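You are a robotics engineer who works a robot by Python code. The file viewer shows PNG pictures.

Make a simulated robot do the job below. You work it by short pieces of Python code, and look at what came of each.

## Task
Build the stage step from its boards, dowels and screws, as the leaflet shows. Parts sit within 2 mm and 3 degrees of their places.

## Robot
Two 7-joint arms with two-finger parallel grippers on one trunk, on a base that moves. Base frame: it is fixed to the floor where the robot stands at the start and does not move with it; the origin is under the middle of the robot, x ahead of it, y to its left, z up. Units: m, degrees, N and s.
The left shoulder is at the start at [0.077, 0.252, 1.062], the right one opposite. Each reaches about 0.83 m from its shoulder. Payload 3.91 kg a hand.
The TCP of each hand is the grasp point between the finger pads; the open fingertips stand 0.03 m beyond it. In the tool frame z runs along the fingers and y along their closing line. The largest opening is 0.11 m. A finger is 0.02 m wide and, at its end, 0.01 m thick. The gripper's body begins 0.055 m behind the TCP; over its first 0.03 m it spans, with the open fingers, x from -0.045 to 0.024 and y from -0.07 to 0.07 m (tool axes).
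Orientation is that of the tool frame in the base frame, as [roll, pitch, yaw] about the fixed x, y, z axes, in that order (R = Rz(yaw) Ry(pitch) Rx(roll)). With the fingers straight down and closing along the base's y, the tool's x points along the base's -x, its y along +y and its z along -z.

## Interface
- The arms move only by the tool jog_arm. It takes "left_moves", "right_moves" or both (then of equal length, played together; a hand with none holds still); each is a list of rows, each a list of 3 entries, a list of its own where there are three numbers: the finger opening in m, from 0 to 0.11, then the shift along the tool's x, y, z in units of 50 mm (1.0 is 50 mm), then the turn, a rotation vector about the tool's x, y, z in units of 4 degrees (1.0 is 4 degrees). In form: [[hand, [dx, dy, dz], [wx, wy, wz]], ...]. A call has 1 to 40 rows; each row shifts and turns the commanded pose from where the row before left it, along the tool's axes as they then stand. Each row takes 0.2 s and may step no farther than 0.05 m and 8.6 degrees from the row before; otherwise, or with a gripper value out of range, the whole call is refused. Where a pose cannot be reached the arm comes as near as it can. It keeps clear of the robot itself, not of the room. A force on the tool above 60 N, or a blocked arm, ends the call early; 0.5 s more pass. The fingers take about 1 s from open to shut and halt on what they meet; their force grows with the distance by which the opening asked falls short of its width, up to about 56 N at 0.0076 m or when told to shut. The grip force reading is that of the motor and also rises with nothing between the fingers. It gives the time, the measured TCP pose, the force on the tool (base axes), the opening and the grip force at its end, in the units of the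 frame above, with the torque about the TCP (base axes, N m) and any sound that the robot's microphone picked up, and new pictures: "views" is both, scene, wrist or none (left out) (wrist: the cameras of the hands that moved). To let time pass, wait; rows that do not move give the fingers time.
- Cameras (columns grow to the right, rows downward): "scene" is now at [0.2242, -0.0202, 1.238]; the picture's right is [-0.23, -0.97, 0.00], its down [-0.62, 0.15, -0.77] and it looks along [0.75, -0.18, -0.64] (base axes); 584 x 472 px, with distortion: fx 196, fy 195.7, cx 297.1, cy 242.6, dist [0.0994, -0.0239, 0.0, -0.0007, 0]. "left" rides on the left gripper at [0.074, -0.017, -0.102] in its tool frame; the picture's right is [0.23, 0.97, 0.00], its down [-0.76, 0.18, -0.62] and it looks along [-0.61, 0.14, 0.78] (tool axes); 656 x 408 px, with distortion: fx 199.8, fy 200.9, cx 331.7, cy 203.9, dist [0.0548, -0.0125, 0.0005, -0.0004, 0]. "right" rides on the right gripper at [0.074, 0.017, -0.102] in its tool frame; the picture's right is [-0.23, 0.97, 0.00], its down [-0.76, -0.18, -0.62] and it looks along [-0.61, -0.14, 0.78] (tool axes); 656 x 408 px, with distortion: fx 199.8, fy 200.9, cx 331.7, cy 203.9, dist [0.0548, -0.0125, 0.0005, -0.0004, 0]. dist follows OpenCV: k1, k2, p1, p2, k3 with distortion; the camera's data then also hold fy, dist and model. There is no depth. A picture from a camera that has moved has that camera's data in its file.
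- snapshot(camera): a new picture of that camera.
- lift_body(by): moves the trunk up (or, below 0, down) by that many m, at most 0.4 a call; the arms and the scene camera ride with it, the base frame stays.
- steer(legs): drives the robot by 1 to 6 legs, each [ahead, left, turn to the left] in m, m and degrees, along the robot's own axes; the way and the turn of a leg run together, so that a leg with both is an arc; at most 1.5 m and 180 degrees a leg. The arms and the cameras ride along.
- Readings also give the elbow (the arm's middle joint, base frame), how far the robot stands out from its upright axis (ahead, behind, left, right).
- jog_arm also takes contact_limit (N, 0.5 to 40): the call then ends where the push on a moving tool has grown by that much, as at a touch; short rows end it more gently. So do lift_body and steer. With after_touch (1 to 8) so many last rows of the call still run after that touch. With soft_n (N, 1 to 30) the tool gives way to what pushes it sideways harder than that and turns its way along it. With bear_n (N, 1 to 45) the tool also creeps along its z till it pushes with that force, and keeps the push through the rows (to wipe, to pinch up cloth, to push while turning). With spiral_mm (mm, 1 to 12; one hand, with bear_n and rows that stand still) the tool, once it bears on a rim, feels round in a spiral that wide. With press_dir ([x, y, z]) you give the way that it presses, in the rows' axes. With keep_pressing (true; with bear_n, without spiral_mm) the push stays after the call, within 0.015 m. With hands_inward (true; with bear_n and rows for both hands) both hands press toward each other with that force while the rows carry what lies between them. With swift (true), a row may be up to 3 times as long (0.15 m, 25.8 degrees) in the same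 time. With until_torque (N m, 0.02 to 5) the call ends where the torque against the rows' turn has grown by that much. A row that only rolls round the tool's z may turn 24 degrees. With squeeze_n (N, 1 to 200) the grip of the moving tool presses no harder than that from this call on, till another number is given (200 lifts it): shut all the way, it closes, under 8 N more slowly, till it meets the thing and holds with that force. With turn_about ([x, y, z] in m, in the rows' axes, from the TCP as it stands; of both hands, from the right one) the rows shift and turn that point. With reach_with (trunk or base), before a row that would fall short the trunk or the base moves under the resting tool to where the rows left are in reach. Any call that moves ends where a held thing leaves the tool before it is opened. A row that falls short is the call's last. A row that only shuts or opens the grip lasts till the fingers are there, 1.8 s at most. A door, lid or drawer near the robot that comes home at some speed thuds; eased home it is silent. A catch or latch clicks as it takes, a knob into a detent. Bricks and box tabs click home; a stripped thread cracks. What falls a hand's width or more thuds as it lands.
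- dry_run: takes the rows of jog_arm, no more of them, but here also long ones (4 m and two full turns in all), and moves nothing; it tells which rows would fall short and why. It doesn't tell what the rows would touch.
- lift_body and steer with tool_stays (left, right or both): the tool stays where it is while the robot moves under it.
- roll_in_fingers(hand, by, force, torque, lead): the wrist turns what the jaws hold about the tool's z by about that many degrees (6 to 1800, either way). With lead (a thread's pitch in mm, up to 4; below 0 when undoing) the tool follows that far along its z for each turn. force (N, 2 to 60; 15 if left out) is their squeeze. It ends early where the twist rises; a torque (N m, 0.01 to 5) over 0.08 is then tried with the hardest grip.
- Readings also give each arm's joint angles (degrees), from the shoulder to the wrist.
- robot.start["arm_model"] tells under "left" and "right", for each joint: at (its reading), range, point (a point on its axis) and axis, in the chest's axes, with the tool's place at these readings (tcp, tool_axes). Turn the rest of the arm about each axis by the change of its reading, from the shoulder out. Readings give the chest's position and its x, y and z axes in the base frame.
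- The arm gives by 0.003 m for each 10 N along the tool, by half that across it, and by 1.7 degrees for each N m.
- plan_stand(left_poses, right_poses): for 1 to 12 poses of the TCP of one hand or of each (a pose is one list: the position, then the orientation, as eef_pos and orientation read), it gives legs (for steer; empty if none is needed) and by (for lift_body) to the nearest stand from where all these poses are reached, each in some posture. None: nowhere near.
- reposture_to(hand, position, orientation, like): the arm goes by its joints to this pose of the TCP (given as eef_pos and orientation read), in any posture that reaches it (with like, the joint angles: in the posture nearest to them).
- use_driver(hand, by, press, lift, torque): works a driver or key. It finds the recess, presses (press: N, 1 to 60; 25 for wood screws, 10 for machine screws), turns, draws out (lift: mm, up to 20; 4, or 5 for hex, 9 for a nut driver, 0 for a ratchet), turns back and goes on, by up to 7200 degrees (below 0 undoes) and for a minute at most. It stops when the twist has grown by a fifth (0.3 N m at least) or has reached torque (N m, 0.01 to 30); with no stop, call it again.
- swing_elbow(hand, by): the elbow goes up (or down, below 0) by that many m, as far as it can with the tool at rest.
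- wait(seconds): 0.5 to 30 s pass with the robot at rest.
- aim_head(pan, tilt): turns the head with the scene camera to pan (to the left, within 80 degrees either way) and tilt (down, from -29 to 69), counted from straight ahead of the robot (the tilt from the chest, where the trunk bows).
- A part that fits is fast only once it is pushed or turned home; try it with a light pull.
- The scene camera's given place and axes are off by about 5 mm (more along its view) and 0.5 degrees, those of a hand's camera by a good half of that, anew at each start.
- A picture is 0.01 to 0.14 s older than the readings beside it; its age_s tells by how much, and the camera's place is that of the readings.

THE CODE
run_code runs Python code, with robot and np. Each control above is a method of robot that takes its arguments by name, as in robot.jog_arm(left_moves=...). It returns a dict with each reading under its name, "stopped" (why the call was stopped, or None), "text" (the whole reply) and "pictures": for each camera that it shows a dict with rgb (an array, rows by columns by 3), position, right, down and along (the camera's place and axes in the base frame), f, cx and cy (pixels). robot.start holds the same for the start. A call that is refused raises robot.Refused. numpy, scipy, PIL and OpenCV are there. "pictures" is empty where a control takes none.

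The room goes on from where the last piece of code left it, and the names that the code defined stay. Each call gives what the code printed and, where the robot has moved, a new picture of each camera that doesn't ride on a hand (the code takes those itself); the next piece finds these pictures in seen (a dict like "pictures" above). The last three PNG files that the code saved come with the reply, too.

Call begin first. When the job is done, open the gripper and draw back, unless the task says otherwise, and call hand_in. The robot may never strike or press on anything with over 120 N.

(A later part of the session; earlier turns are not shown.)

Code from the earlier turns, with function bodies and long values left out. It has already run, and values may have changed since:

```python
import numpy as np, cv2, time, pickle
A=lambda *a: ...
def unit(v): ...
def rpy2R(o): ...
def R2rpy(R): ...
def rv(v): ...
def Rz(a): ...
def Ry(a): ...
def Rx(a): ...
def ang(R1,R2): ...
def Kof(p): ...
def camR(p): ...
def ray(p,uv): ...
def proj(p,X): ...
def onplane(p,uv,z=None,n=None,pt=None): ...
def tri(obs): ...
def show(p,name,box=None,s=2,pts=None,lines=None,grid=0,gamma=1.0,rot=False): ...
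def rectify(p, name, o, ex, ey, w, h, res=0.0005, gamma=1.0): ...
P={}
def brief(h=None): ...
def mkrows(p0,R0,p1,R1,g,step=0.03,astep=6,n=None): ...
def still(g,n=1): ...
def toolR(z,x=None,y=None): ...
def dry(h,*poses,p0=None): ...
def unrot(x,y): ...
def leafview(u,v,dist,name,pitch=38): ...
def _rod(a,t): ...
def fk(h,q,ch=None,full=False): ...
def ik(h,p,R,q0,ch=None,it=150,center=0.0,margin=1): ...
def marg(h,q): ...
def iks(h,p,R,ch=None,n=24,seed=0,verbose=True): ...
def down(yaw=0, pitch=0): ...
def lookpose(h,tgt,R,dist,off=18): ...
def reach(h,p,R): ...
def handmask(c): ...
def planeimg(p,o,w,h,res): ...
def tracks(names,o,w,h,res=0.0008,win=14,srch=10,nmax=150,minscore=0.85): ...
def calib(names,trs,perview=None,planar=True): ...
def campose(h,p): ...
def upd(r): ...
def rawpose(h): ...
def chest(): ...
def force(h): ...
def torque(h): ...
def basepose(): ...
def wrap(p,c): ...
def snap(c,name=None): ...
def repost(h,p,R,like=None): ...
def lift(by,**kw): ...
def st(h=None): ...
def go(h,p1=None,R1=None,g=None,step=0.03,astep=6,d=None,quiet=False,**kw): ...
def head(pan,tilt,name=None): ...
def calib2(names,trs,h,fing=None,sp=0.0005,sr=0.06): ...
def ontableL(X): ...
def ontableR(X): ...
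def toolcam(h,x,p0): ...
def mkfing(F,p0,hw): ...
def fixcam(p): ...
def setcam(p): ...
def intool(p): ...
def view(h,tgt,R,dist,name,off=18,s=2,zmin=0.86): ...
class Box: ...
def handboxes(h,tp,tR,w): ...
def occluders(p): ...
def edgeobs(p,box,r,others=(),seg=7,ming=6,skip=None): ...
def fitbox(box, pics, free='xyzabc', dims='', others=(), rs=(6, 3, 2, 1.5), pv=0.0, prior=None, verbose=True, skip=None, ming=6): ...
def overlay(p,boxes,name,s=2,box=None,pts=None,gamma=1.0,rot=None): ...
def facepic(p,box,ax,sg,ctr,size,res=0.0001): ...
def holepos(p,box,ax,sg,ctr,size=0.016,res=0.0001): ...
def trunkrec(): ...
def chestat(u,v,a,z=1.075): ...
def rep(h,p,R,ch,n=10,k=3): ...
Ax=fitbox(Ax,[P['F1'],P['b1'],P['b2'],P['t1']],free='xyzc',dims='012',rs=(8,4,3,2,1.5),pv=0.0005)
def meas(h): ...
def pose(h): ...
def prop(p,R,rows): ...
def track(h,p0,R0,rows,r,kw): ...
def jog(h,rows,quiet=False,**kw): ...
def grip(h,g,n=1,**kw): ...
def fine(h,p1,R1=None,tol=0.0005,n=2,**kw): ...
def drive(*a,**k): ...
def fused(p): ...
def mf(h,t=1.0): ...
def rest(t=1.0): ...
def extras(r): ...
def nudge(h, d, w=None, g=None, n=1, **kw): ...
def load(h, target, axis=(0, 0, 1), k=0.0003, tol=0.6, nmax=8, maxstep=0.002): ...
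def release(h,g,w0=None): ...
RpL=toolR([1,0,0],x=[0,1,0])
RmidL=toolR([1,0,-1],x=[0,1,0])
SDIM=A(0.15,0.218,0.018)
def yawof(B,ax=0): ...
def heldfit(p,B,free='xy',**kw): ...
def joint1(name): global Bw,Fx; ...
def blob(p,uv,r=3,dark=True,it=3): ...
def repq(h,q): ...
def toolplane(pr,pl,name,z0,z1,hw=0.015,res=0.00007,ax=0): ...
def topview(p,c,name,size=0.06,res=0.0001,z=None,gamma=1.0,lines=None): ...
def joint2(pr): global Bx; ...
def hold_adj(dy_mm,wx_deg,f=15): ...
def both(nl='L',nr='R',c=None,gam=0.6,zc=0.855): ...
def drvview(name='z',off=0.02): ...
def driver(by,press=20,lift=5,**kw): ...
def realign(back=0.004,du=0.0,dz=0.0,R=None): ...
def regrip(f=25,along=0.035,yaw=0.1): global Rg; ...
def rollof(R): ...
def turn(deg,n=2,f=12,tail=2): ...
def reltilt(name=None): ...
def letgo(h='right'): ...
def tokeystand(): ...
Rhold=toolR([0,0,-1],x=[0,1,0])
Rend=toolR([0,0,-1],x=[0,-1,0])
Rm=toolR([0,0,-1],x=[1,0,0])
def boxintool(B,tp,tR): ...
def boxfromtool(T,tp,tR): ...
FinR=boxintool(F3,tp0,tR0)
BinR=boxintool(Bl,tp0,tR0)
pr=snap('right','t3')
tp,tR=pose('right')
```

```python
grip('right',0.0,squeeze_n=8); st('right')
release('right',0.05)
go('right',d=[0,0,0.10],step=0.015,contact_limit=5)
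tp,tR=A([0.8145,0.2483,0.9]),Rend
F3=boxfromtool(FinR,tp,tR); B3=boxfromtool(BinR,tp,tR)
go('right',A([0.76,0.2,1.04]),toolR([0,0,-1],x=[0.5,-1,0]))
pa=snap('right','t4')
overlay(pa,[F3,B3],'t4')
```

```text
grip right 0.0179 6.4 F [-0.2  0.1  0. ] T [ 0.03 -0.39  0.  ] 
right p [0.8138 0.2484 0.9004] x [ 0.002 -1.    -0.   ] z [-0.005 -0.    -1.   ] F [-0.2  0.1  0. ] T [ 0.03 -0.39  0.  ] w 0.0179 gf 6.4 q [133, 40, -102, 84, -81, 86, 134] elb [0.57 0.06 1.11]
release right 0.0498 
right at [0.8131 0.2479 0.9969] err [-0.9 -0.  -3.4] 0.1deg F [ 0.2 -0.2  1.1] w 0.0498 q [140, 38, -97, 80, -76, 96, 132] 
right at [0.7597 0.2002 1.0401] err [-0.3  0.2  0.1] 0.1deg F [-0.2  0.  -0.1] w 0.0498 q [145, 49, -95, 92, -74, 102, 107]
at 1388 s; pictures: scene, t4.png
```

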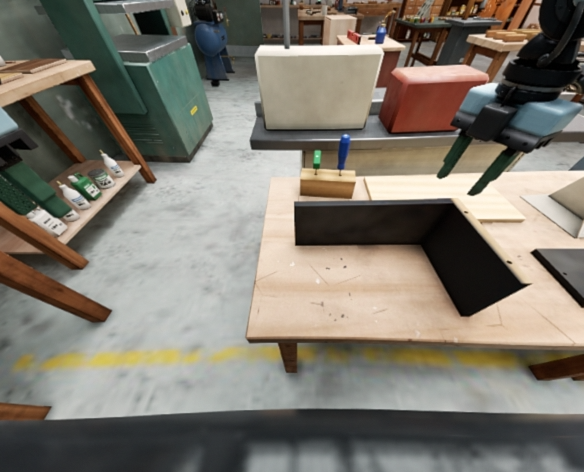

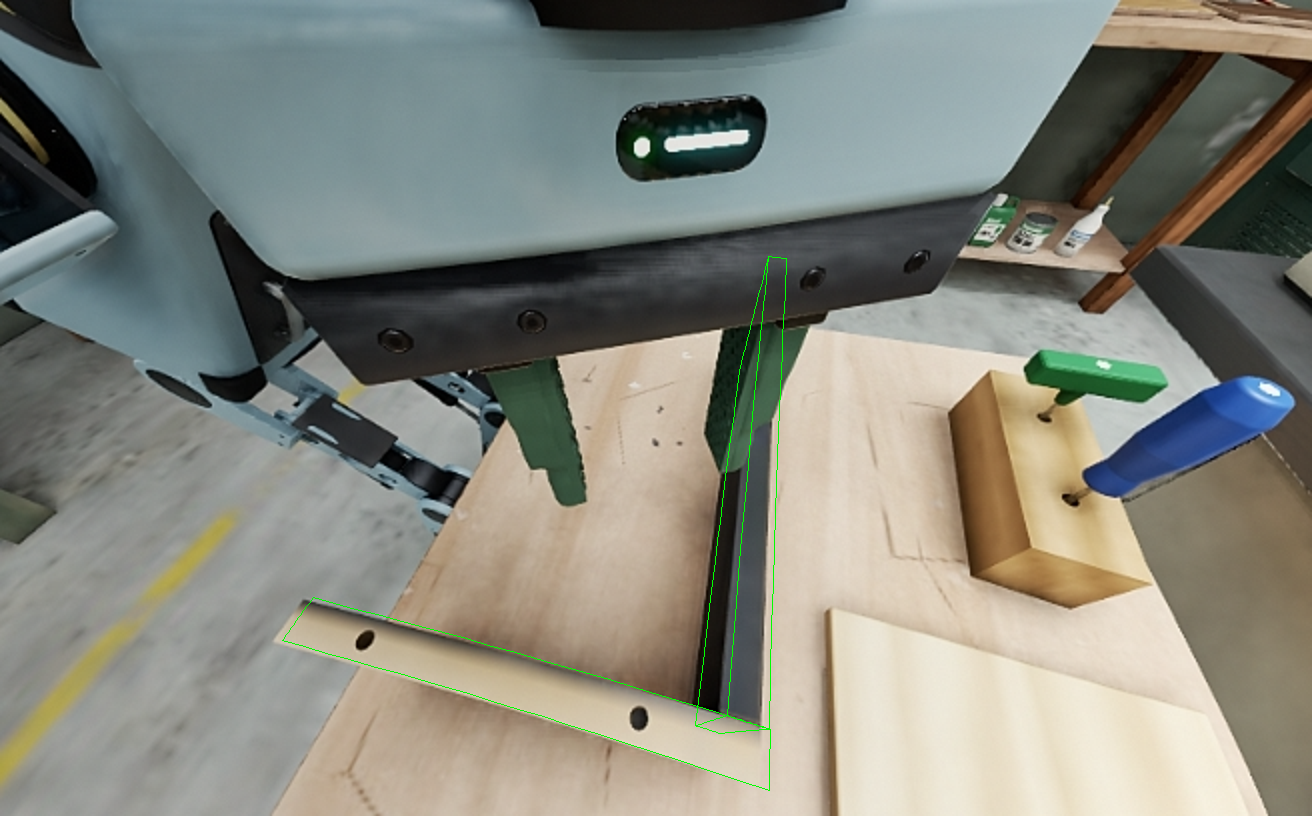

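```python
F3=fitbox(F3,[pa],free='x',others=[B3],rs=(4,2,1.5))
go('right',A([0.68,0.12,1.04]),Rm,step=0.04,astep=8)
go('right',A([0.62,0.10,1.04]),Rhold,step=0.04,astep=8)
go('right',A([0.58,0.15,1.04]),down(-30,5),step=0.04,astep=8)
for q in ([144,65,-85,109,-72,110,41],[110,60,-68,100,-45,65,20],[82,57,-54,94,-20,25,5],[90,57,-58,96,0,-18,10],[100,60,-65,100,100,-20,20]):
    o=fk('left',A(q,) if True else q)
    print(q,o[0].round(3),o[1][:,0].round(2),o[1][:,2].round(2))
ch=chestat(-0.2,-0.353,0)
for p_,R_ in ((A([0.516,-0.193,0.789]),RpL),(A([0.40,-0.193,0.93]),RmidL),(A([0.45,-0.193,0.98]),toolR([0,0,-1],x=[0,1,0]))):
    iks('left',p_,R_,ch=ch,n=12); print()
```

```text
Box(c=[811.3 318.5 855.2] x=[-1.      0.0023  0.0036] y=[-0.0023 -1.      0.    ] z=[0.0036 0.     1.    ] dim=[ 17.  360.  149.5]) n [49] med px 0.24 sd [0.09] 
right at [0.6809 0.1202 1.039 ] err [ 0.9  0.2 -1. ] 0.1deg F [-0.2  0.4  0.7] w 0.0498 q [144, 67, -89, 106, -75, 108, 42] 
right at [0.6198 0.0993 1.0396] err [-0.2 -0.7 -0.4] 0.4deg F [-0.7 -0.1  0.3] w 0.0498 q [140, 77, -80, 117, -73, 112, -47] 
right at [0.5803 0.1494 1.0402] err [ 0.3 -0.6  0.2] 0.5deg F [-0.8  0.3  1.5] w 0.0498 q [142, 77, -78, 130, -70, 110, -92] 
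[144, 65, -85, 109, -72, 110, 41] [0.666 0.847 1.058] [ 0.99 -0.11  0.  ] [ 0. -0. -1.]
[110, 60, -68, 100, -45, 65, 20] [0.742 0.696 1.01 ] [ 0.98 -0.1   0.19] [ 0.   -0.87 -0.49]
[82, 57, -54, 94, -20, 25, 5] [0.855 0.732 0.961] [ 0.82  0.57 -0.08] [ 0.58 -0.82  0.04]
[90, 57, -58, 96, 0, -18, 10] [0.933 0.819 1.   ] [ 0.25  0.85 -0.46] [ 0.96 -0.27  0.01]
[100, 60, -65, 100, 100, -20, 20] [0.876 0.736 1.006] [-0.55 -0.36 -0.75] [ 0.71 -0.68 -0.2 ]
    left [65, 17, -45, 78, -53, -37, -3] marg 40 elbow [ 0.07 -0.02  0.8 ]
    left [54, -3, -13, 78, -52, -16, -37] marg 20 elbow [ 0.03 -0.12  0.77]
    left [93, 27, -94, 78, 143, 59, -155] marg 17 elbow [0.15 0.03 0.91]

    left [100, 36, -63, 114, 37, -91, -26] marg 24 elbow [0.14 0.07 0.97]
    left [100, 36, -63, 114, -143, 91, 154] marg 18 elbow [0.14 0.07 0.97]
    left [-37, 143, 65, 114, 53, -65, 0] marg 4 elbow [0.15 0.08 1.15]

    left [136, 18, -98, 57, -77, 94, 129] marg 21 elbow [ 0.19 -0.02  1.14]
    left [133, 19, -90, 57, 97, -98, -51] marg 17 elbow [ 0.2  -0.02  1.12]
at 1395 s; pictures: scene
```

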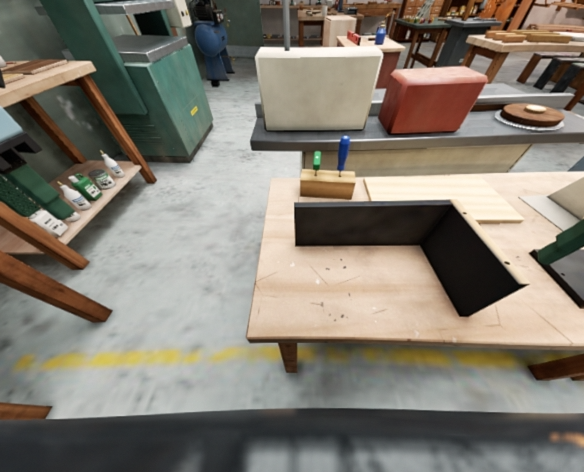

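```python
for q in ([110,60,-68,100,-45,65,20],[86,60,-56,96,-20,25,5],[90,60,-58,96,0,-18,10],[100,62,-65,100,100,-20,20],[125,62,-78,105,100,-70,0]):
    try:
        repq('left',A(q)); st('left')
    except robot.Refused as e:
        print('refused',q,e); break
```

```text
repost left None [0.7427 0.6949 1.0092] deg 0.20 [112, 60, -70, 100, -44, 65, 20] {}
left p [0.7427 0.6949 1.0092] x [ 0.977 -0.106  0.187] z [-0.001 -0.872 -0.49 ] F [ 0.1 -0.5  1.1] T [-0.01 -0.    0.01] w 0.0396 gf 0.1 q [112, 60, -70, 100, -44, 65, 20] elb [0.49 1.02 1.04]
repost left None [0.8508 0.7411 0.9813] deg 0.30 [84, 59, -54, 96, -22, 26, 6] {}
left p [0.8508 0.7411 0.9813] x [ 0.821  0.571 -0.017] z [ 0.571 -0.82   0.031] F [-0.2 -0.1 -0.6] T [ 0.01 -0.03  0.  ] w 0.0396 gf 0.2 q [84, 59, -54, 96, -22, 26, 6] elb [0.46 1.02 0.96]
repost left None [0.9304 0.8495 0.9952] deg 0.19 [92, 60, -61, 96, -4, -18, 15] {}
left p [0.9304 0.8495 0.9952] x [ 0.21   0.876 -0.434] z [ 0.972 -0.233  0.   ] F [-0.7  0.5  0.6] T [ 0.02 -0.01  0.  ] w 0.0396 gf 0.1 q [92, 60, -61, 96, -4, -18, 15] elb [0.47 1.02 0.99]
repost left None [0.8776 0.7555 0.9996] deg 0.05 [100, 62, -65, 100, 101, -20, 19] {}
left p [0.8776 0.7555 0.9996] x [-0.543 -0.369 -0.755] z [ 0.731 -0.65  -0.208] F [-0.4 -0.1  0.2] T [ 0.02 -0.04  0.02] w 0.0396 gf 0.1 q [100, 62, -65, 100, 101, -20, 19] elb [0.47 1.03 1.01]
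repost left None [0.7813 0.7624 0.9972] deg 0.36 [127, 62, -80, 105, 101, -69, 0] {}
left p [0.7813 0.7624 0.9972] x [-0.62   0.558 -0.552] z [ 0.347 -0.436 -0.83 ] F [ 0.7 -0.7 -0.1] T [ 0.01  0.01 -0.02] w 0.0396 gf 0.1 q [127, 62, -80, 105, 101, -69, 0] elb [0.48 1.03 1.08]
at 1405 s; pictures: scene
```

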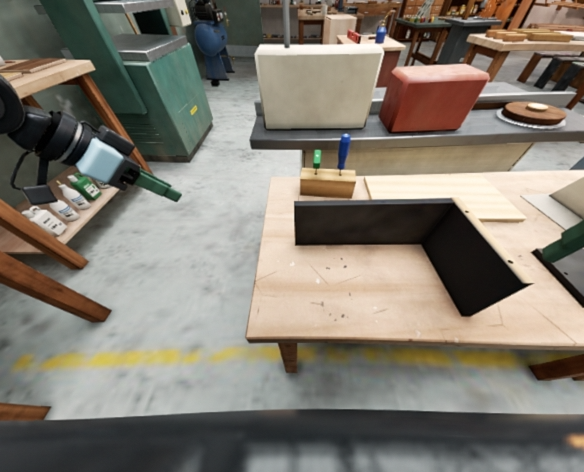

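```python
go('left',A([0.66,0.74,1.05]),down(-60,10),step=0.04)
drive(0.17,0.02,0); print(basepose())
st()
print(Ax)
pa=view('right',A([0.707,-0.228,0.79]),down(0,10),0.26,'a0')
overlay(P['a0'],[Ax],'a0')
```

```text
left at [0.6608 0.7386 1.0506] err [ 0.8 -1.4  0.6] 0.4deg F [-0.8  0.4 -0.2] w 0.0396 q [141, 57, -80, 117, 111, -98, 4] 
drive None [0.1723 0.0073 0.9   ] {}
[0.1723 0.0073 0.9   ]
left p [0.6044 0.2539 1.0519] x [-0.51   0.842 -0.175] z [ 0.086 -0.153 -0.984] F [-0.5 -0.9  0.3] T [ 0.   -0.01  0.  ] w 0.0396 gf 0.1 q [141, 57, -80, 116, 111, -97, 4] elb [0.43 0.53 1.13]
right p [ 0.5312 -0.3351  1.041 ] x [-0.868  0.489 -0.082] z [ 0.073 -0.037 -0.997] F [ 0.3 -1.  -0.8] T [-0.01 -0.    0.03] w 0.0498 gf 0.0 q [146, 76, -81, 130, -69, 110, -93] elb [ 0.35 -0.56  1.11]
Box(c=[ 707.6 -224.2  783.7] x=[ 0.9999 -0.0114  0.    ] y=[0.0114 0.9999 0.    ] z=[0. 0. 1.] dim=[149.6 218.3   8.1])
right at [ 0.6762 -0.2447  0.9321] err [0.7 0.3 0.2] 0.1deg F [ 0.2 -0.4  0.1] w 0.0498 q [129, 56, -88, 115, -92, 90, -120]
at 1414 s; pictures: scene, a0.png
```

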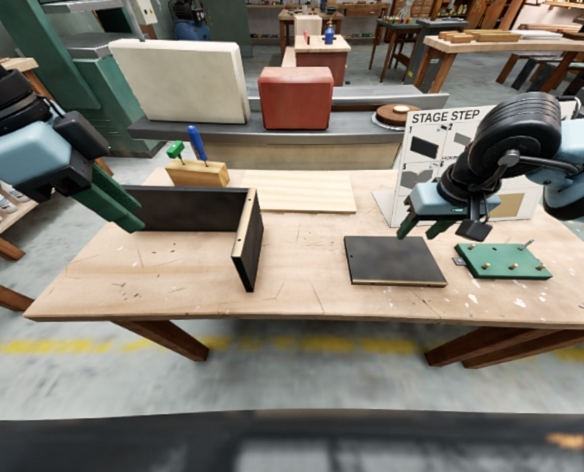

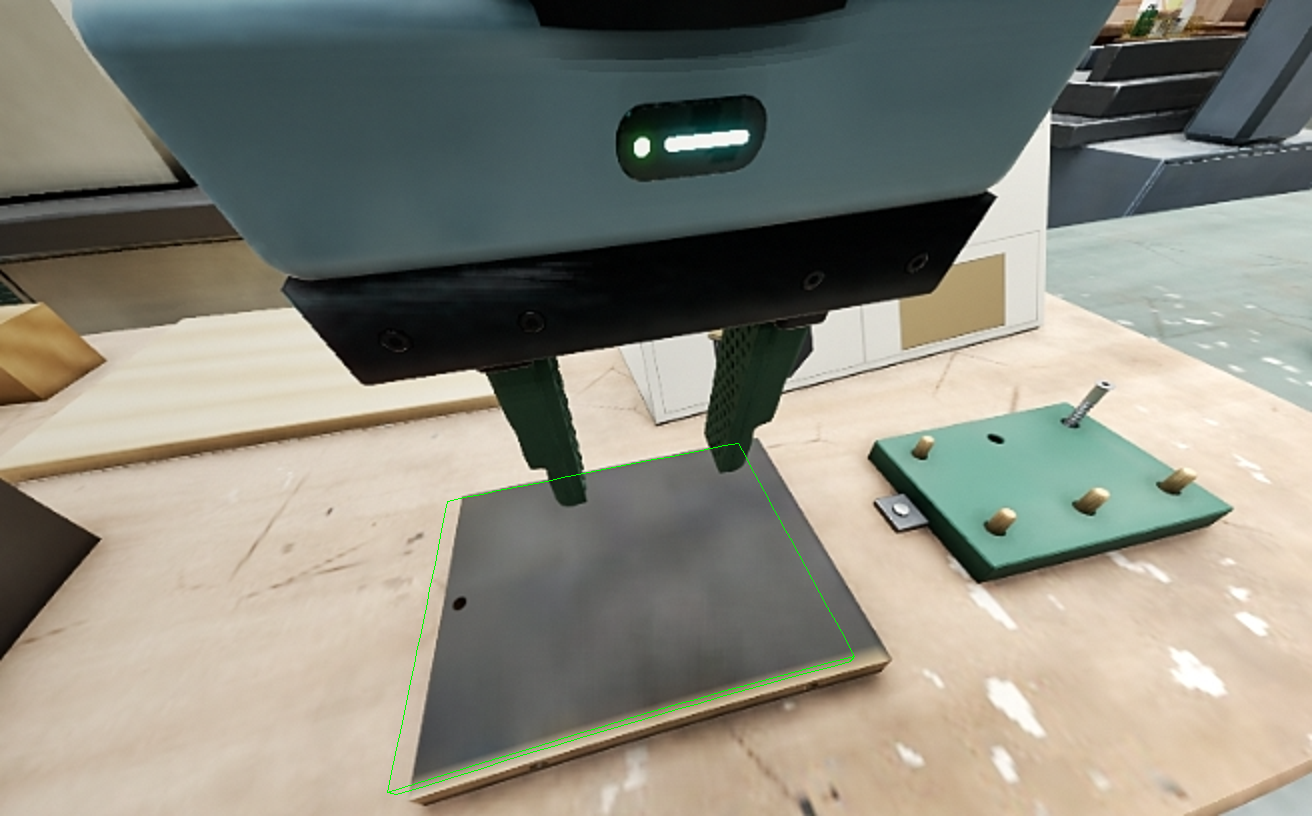

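```python
view('right',A([0.707,-0.228,0.79]),down(-35,5),0.24,'a1')
A2=Box(A([0.705,-0.236,0.789]),Rz(-0.65),A(SDIM))
A2=fitbox(A2,[P['a0'],P['a1']],free='xyc',rs=(8,4,2,1.5))
overlay(P['a0'],[A2],'a0',pts=[A2.pt([0,0.1,0.009])]); overlay(P['a1'],[A2],'a1',pts=[A2.pt([0,0.1,0.009])])
```

```text
right at [ 0.688  -0.2357  0.9146] err [-0.1 -0.2 -1.2] 0.3deg F [ 0.2 -0.1  0. ] w 0.0498 q [129, 50, -91, 108, -90, 93, -86] 
Box(c=[ 704.  -237.8  789. ] x=[ 0.9999 -0.013   0.    ] y=[0.013  0.9999 0.    ] z=[0. 0. 1.] dim=[150. 218.  18.]) n [91, 26] med px 0.22 sd [0.06 0.07 0.89]
at 1416 s; pictures: scene, a0.png, a1.png
```

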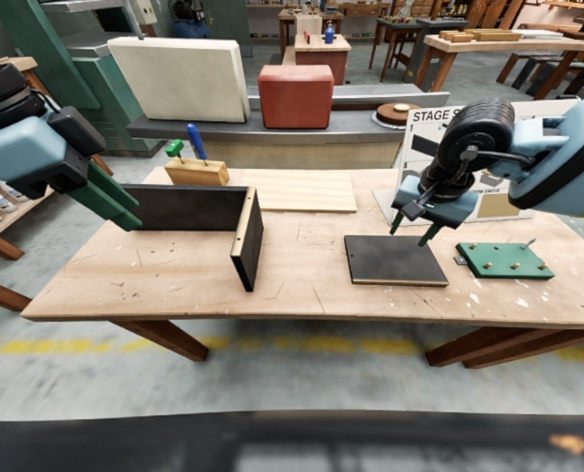

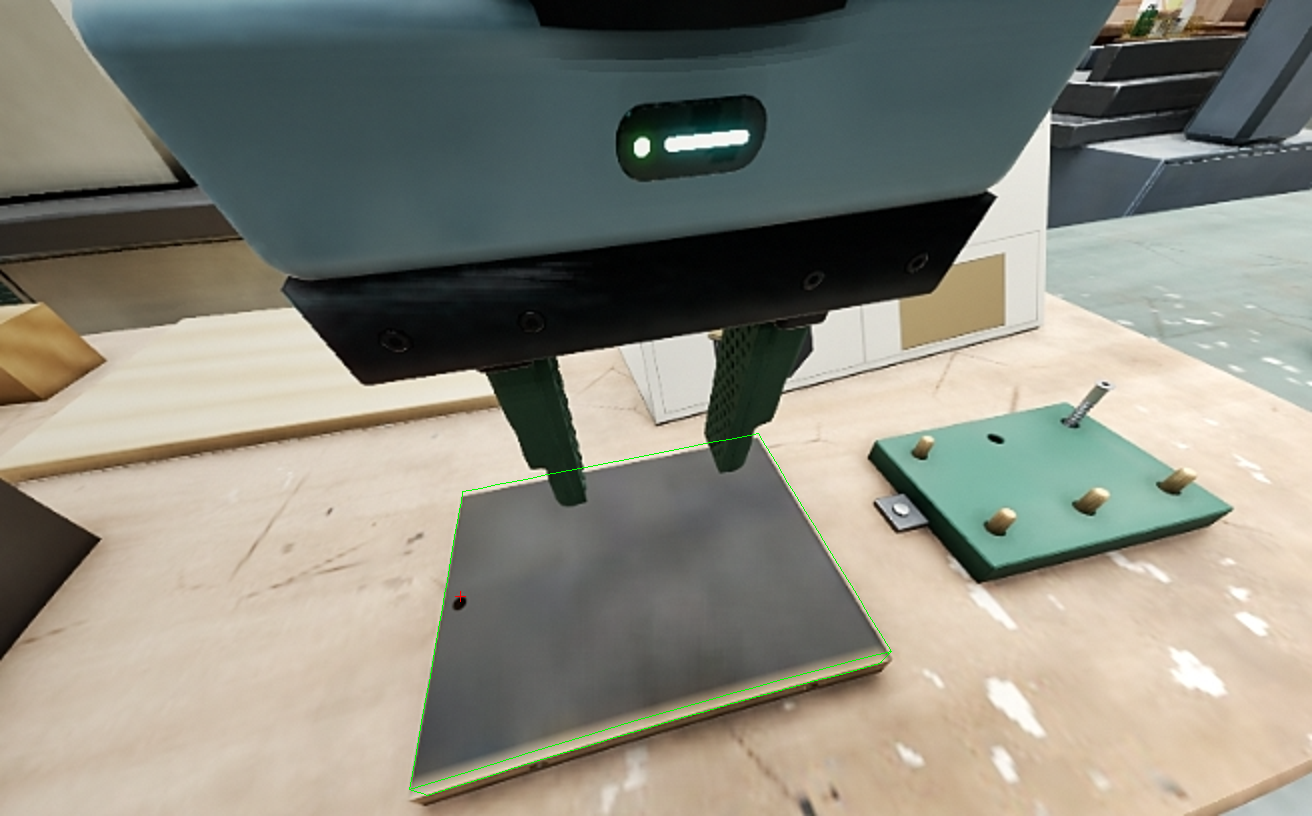

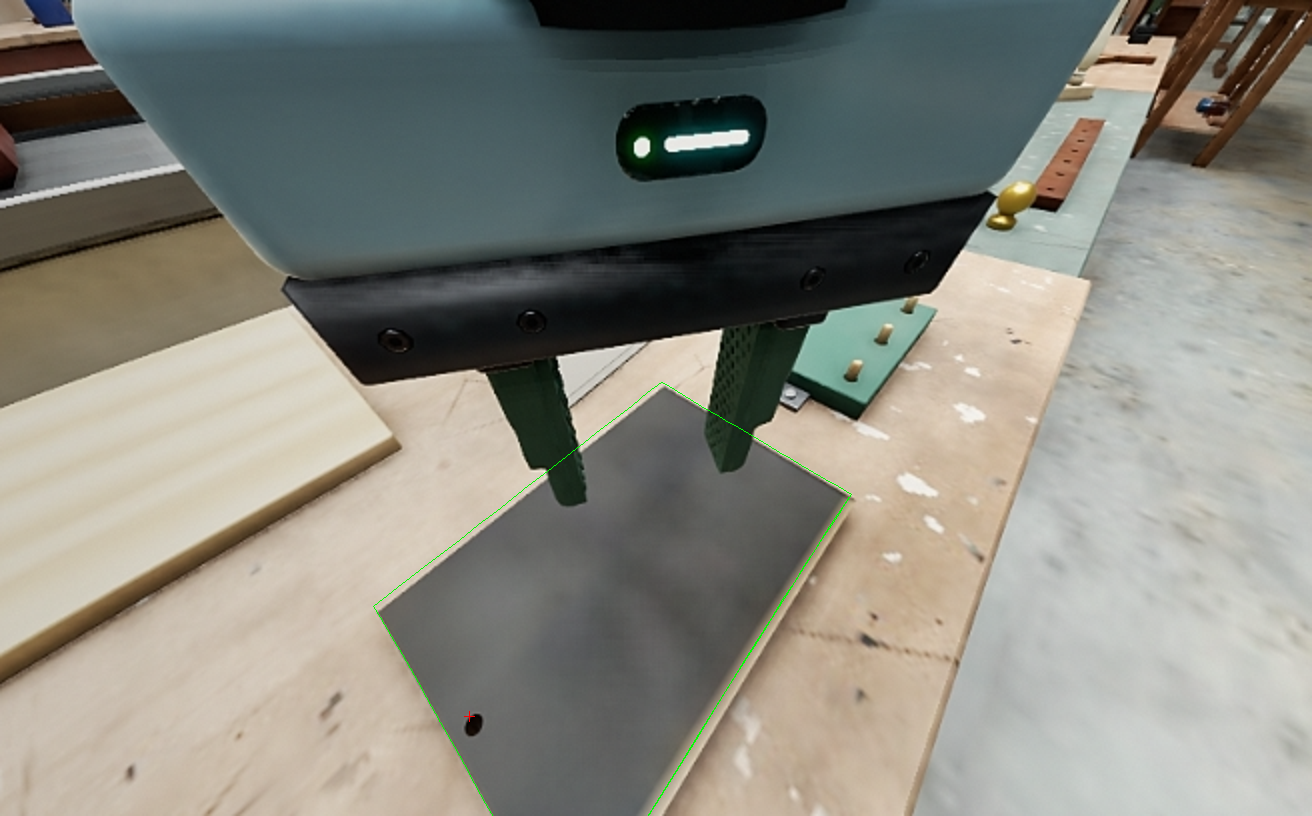

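```python
A2=Box(A([0.700,-0.2378,0.789]),Rz(-0.7),A(SDIM))
A2=fitbox(A2,[P['a0'],P['a1']],free='xyc',rs=(2,1.5))
print(onplane(P['a0'],unrot(460,603),z=0.798), onplane(P['a1'],unrot(474,724),z=0.798), A2.pt([0,0.1,0.009]))
for q in ((1090,281),(1018,470),(958,655),(915,812)): print(onplane(P['a1'],unrot(*q),z=0.78))
```

```text
Box(c=[ 700.3 -237.7  789. ] x=[ 0.9999 -0.0131  0.    ] y=[0.0131 0.9999 0.    ] z=[0. 0. 1.] dim=[150. 218.  18.]) n [112, 68] med px 0.24 sd [0.04 0.07 0.7 ] 
[ 0.7013 -0.1383  0.798 ] [ 0.701  -0.1377  0.798 ] [ 0.7016 -0.1377  0.798 ]
[ 0.5518 -0.762   0.78  ]
[ 0.5548 -0.4492  0.78  ]
[ 0.5544 -0.3071  0.78  ]
[ 0.5528 -0.2373  0.78  ]
at 1416 s; pictures: none, as the robot has not moved
```

```python
print(onplane(P['a0'],unrot(660,423),z=0.78),onplane(P['a0'],unrot(1040,328),z=0.78))
Rp_=down(0,10)
go('right',A([0.789,-0.238,0.90]),Rp_,g=0.11)
go('right',A([0.789,-0.238,0.835]),Rp_,step=0.01,contact_limit=4)
p=snap('right','a2'); overlay(p,[A2],'a2')
```

```text
[ 0.8263 -0.2828  0.78  ] [ 0.8569 -0.6914  0.78  ]
right at [ 0.7893 -0.238   0.9016] err [ 0.3 -0.   1.6] 0.4deg F [-0.1  0.3  0.4] w 0.11 q [125, 42, -90, 87, -95, 84, -134] 
right at [ 0.7891 -0.2379  0.8341] err [ 0.1  0.1 -0.9] 0.4deg F [-0.5 -0.2  0.2] w 0.11 q [118, 42, -93, 87, -100, 78, -132]
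at 1421 s; pictures: scene, a2.png
```

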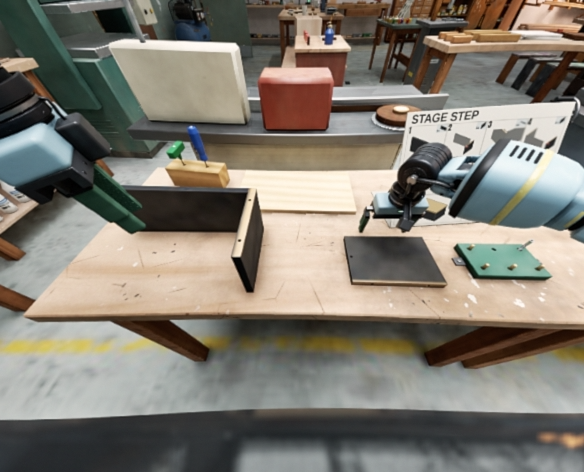

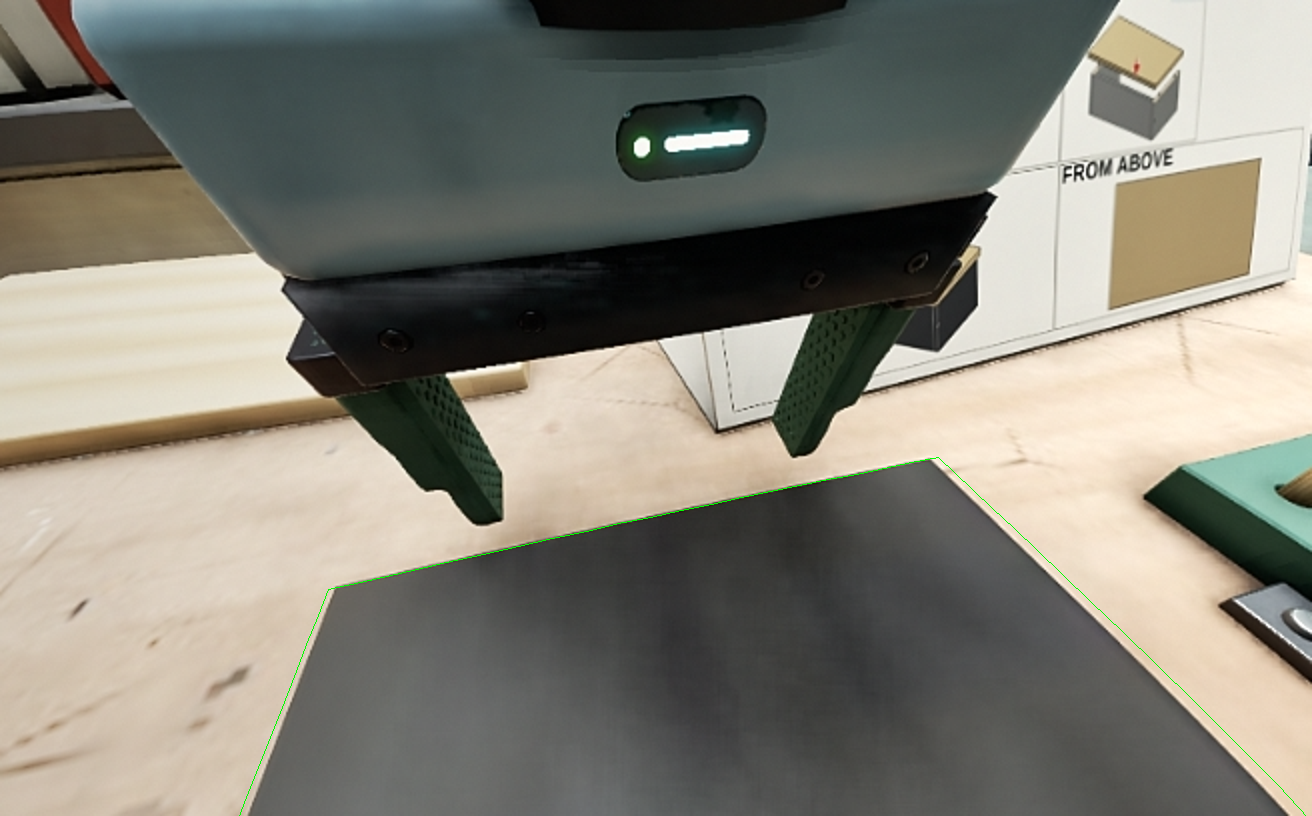

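```python
go('right',A([0.789,-0.238,0.817]),Rp_,step=0.004,contact_limit=4)
go('right',A([0.70,-0.238,0.817]),Rp_,step=0.005,contact_limit=12)
p=snap('right','a3')
A3=A2.copy(); A3.c=A3.c+[-0.078,0,0]; A3.R=np.eye(3)
A3=fitbox(A3,[p],free='xyc',rs=(8,4,2,1.5)); overlay(p,[A3],'a3',pts=[A3.pt([0,0.1,0.009])])
```

```text
right at [ 0.7887 -0.2382  0.8166] err [-0.3 -0.2 -0.4] 0.5deg F [-0.2 -0.9 -0.1] w 0.11 q [117, 42, -93, 86, -100, 77, -133] 
right at [ 0.6998 -0.238   0.8169] err [-0.2 -0.  -0.1] 0.4deg F [1.4 0.8 2.3] w 0.11 q [117, 52, -95, 109, -105, 78, -120] 
Box(c=[ 617.8 -238.6  789. ] x=[ 1.     -0.0019  0.    ] y=[0.0019 1.     0.    ] z=[0. 0. 1.] dim=[150. 218.  18.]) n [57] med px 0.04 sd [0.07 0.07 1.12]
at 1426 s; pictures: scene, a3.png
```

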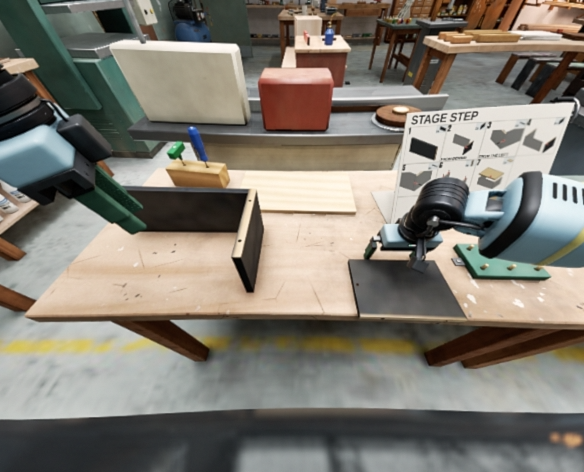

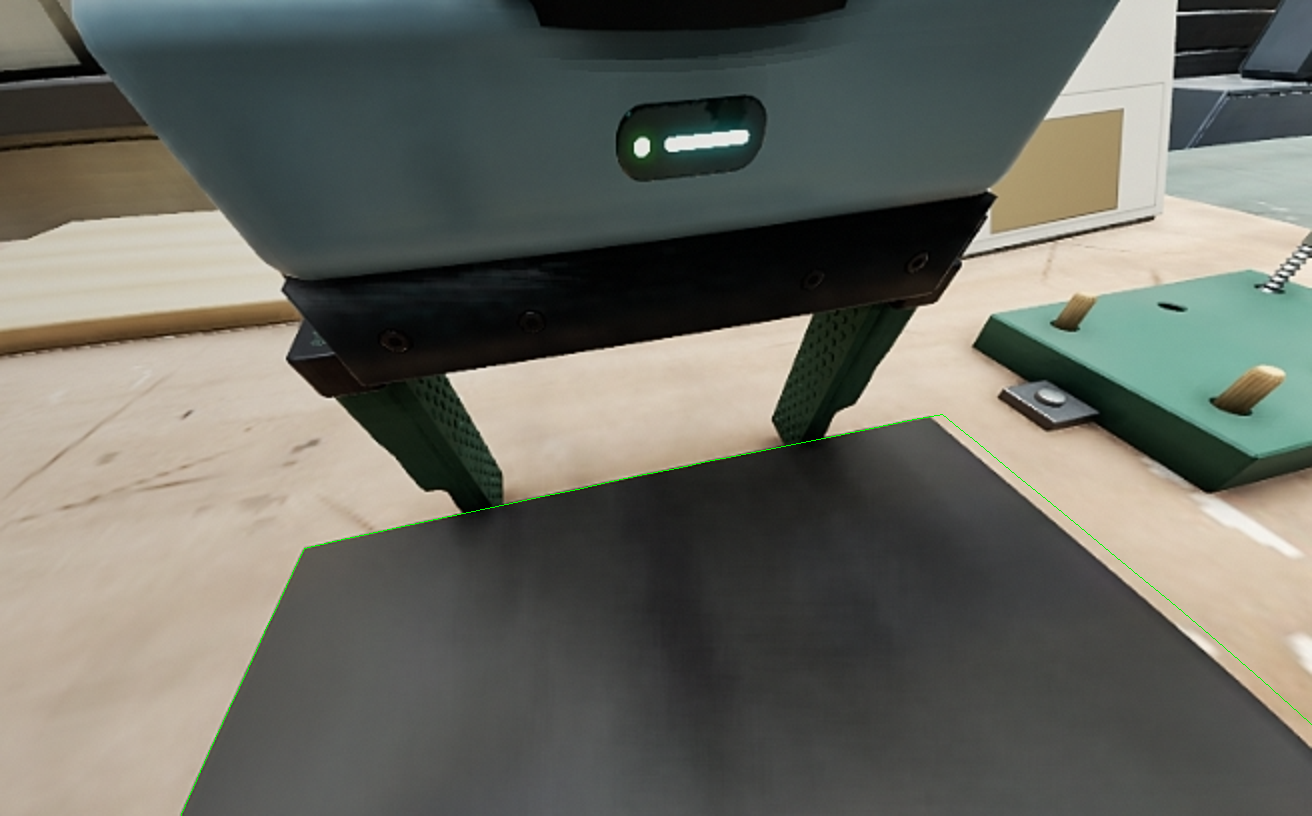

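```python
go('right',A([0.665,-0.238,0.817]),Rp_,step=0.004,contact_limit=12)
go('right',A([0.671,-0.238,0.819]),Rp_,step=0.004)
go('right',A([0.671,-0.238,0.87]),Rp_,step=0.015)
p1=snap('right','a4')
view('right',A([0.585,-0.238,0.79]),down(0,5),0.22,'a5')
view('right',A([0.585,-0.238,0.79]),down(-40,5),0.24,'a6')
A3=Box(A([0.583,-0.237,0.789]),np.eye(3),A(SDIM))
A3=fitbox(A3,[P['a4'],P['a5'],P['a6']],free='xyzc',dims='xy',rs=(5,3,2,1.5))
for n in ('a4','a5','a6'): overlay(P[n],[A3],n,pts=[A3.pt([0,0.1,0.009])])
```

```text
right at [ 0.6642 -0.2377  0.8166] err [-0.8  0.3 -0.4] 0.2deg F [ 0.4 -0.4  2.3] w 0.11 q [116, 55, -95, 117, -106, 79, -116] 
right at [ 0.6713 -0.2377  0.8194] err [0.3 0.3 0.4] 0.2deg F [0.8 0.  0.5] w 0.11 q [116, 55, -94, 115, -106, 79, -117] 
right at [ 0.6711 -0.2378  0.87  ] err [ 0.1  0.2 -0. ] 0.2deg F [-0.2 -0.2 -0.4] w 0.11 q [121, 56, -90, 117, -100, 84, -117] 
right at [ 0.5813 -0.2555  0.898 ] err [-0.3 -0.5  0.7] 0.3deg F [-0.4  0.5  0.3] w 0.11 q [123, 66, -88, 132, -92, 90, -112] 
right at [ 0.5664 -0.2429  0.9162] err [0.9 0.9 0.5] 0.3deg F [-0.2 -0.5 -0.2] w 0.11 q [124, 62, -87, 134, -89, 95, -67] 
Traceback (most recent call last):
  File "code143", line 8, in <module>
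    A3=fitbox(A3,[P['a4'],P['a5'],P['a6']],free='xyzc',dims='xy',rs=(5,3,2,1.5))
ValueError: invalid literal for int() with base 10: 'x'
at 1435 s; pictures: scene, a5.png, a6.png
```

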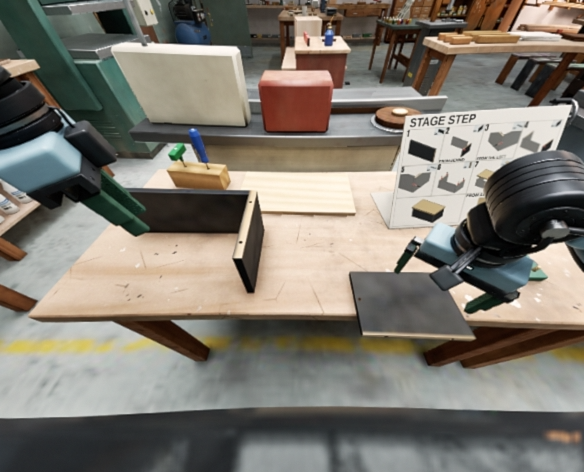

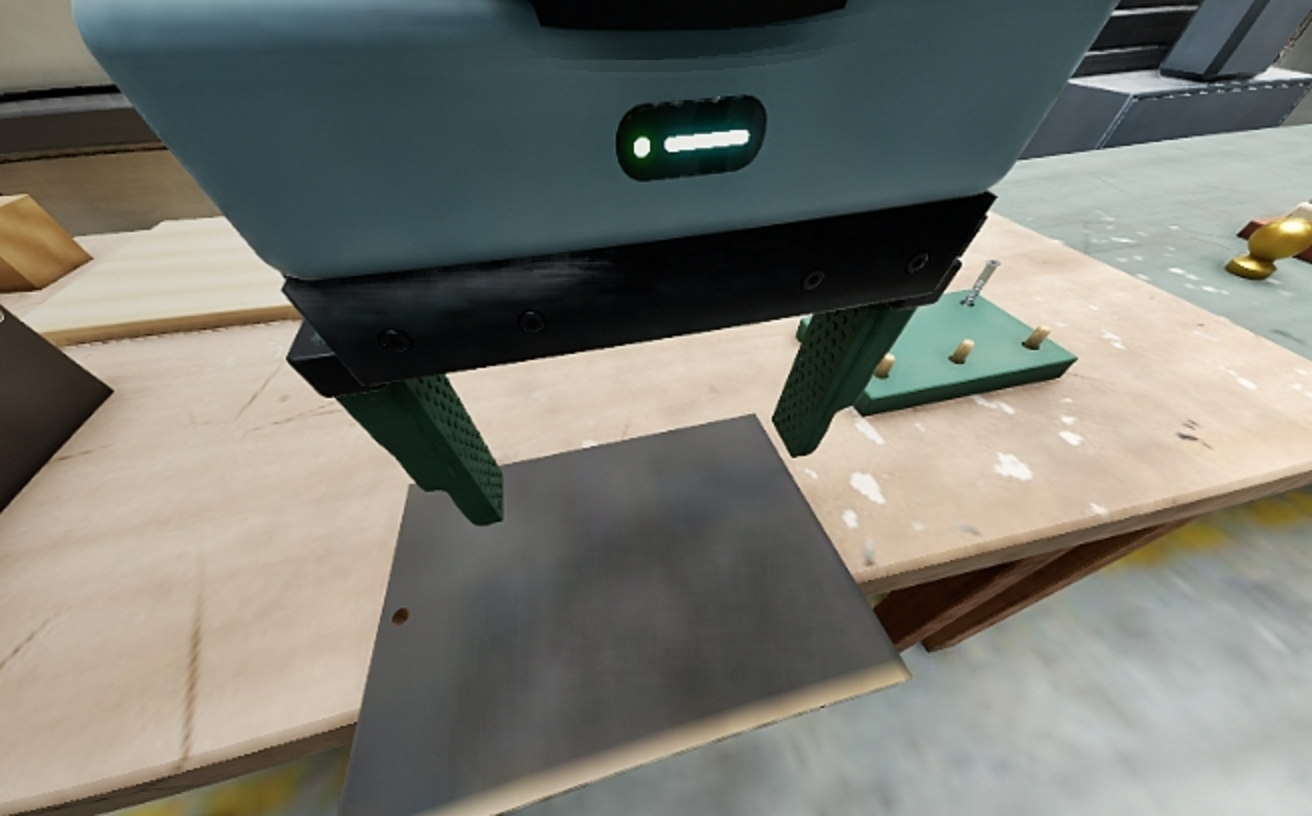

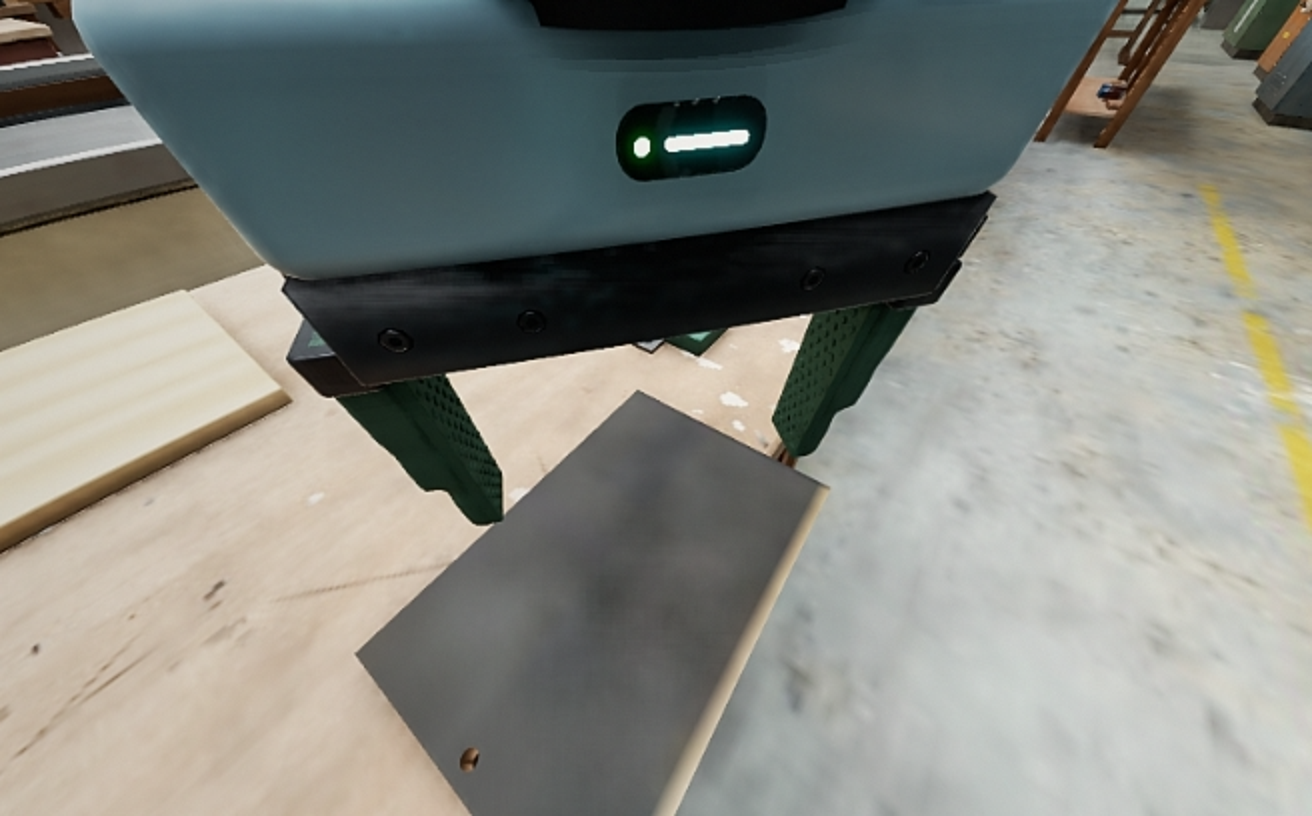

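```python
A3=Box(A([0.583,-0.237,0.789]),np.eye(3),A(SDIM))
A3=fitbox(A3,[P['a4'],P['a5'],P['a6']],free='xyzc',dims='01',rs=(4,3,2,1.5))
print(tri([(P['a5'],unrot(401,616)),(P['a6'],unrot(470,759))]), A3.pt([0,0.1,0.009]))
for n in ('a4','a5','a6'): overlay(P[n],[A3],n,pts=[A3.pt([0,0.1,0.009])])
```

```text
Box(c=[ 582.3 -236.4  789.8] x=[1.     0.0033 0.    ] y=[-0.0033  1.      0.    ] z=[0. 0. 1.] dim=[151.2 214.3  18. ]) n [74, 50, 54] med px 0.12 sd [0.09 0.07 0.31 0.87 0.2  0.37] 
(array([ 0.5807, -0.1385,  0.7994]), [[0.1, -0.2], [0.1, 0.2]]) [ 0.582  -0.1364  0.7988]
at 1435 s; pictures: a4.png, a5.png, a6.png
```

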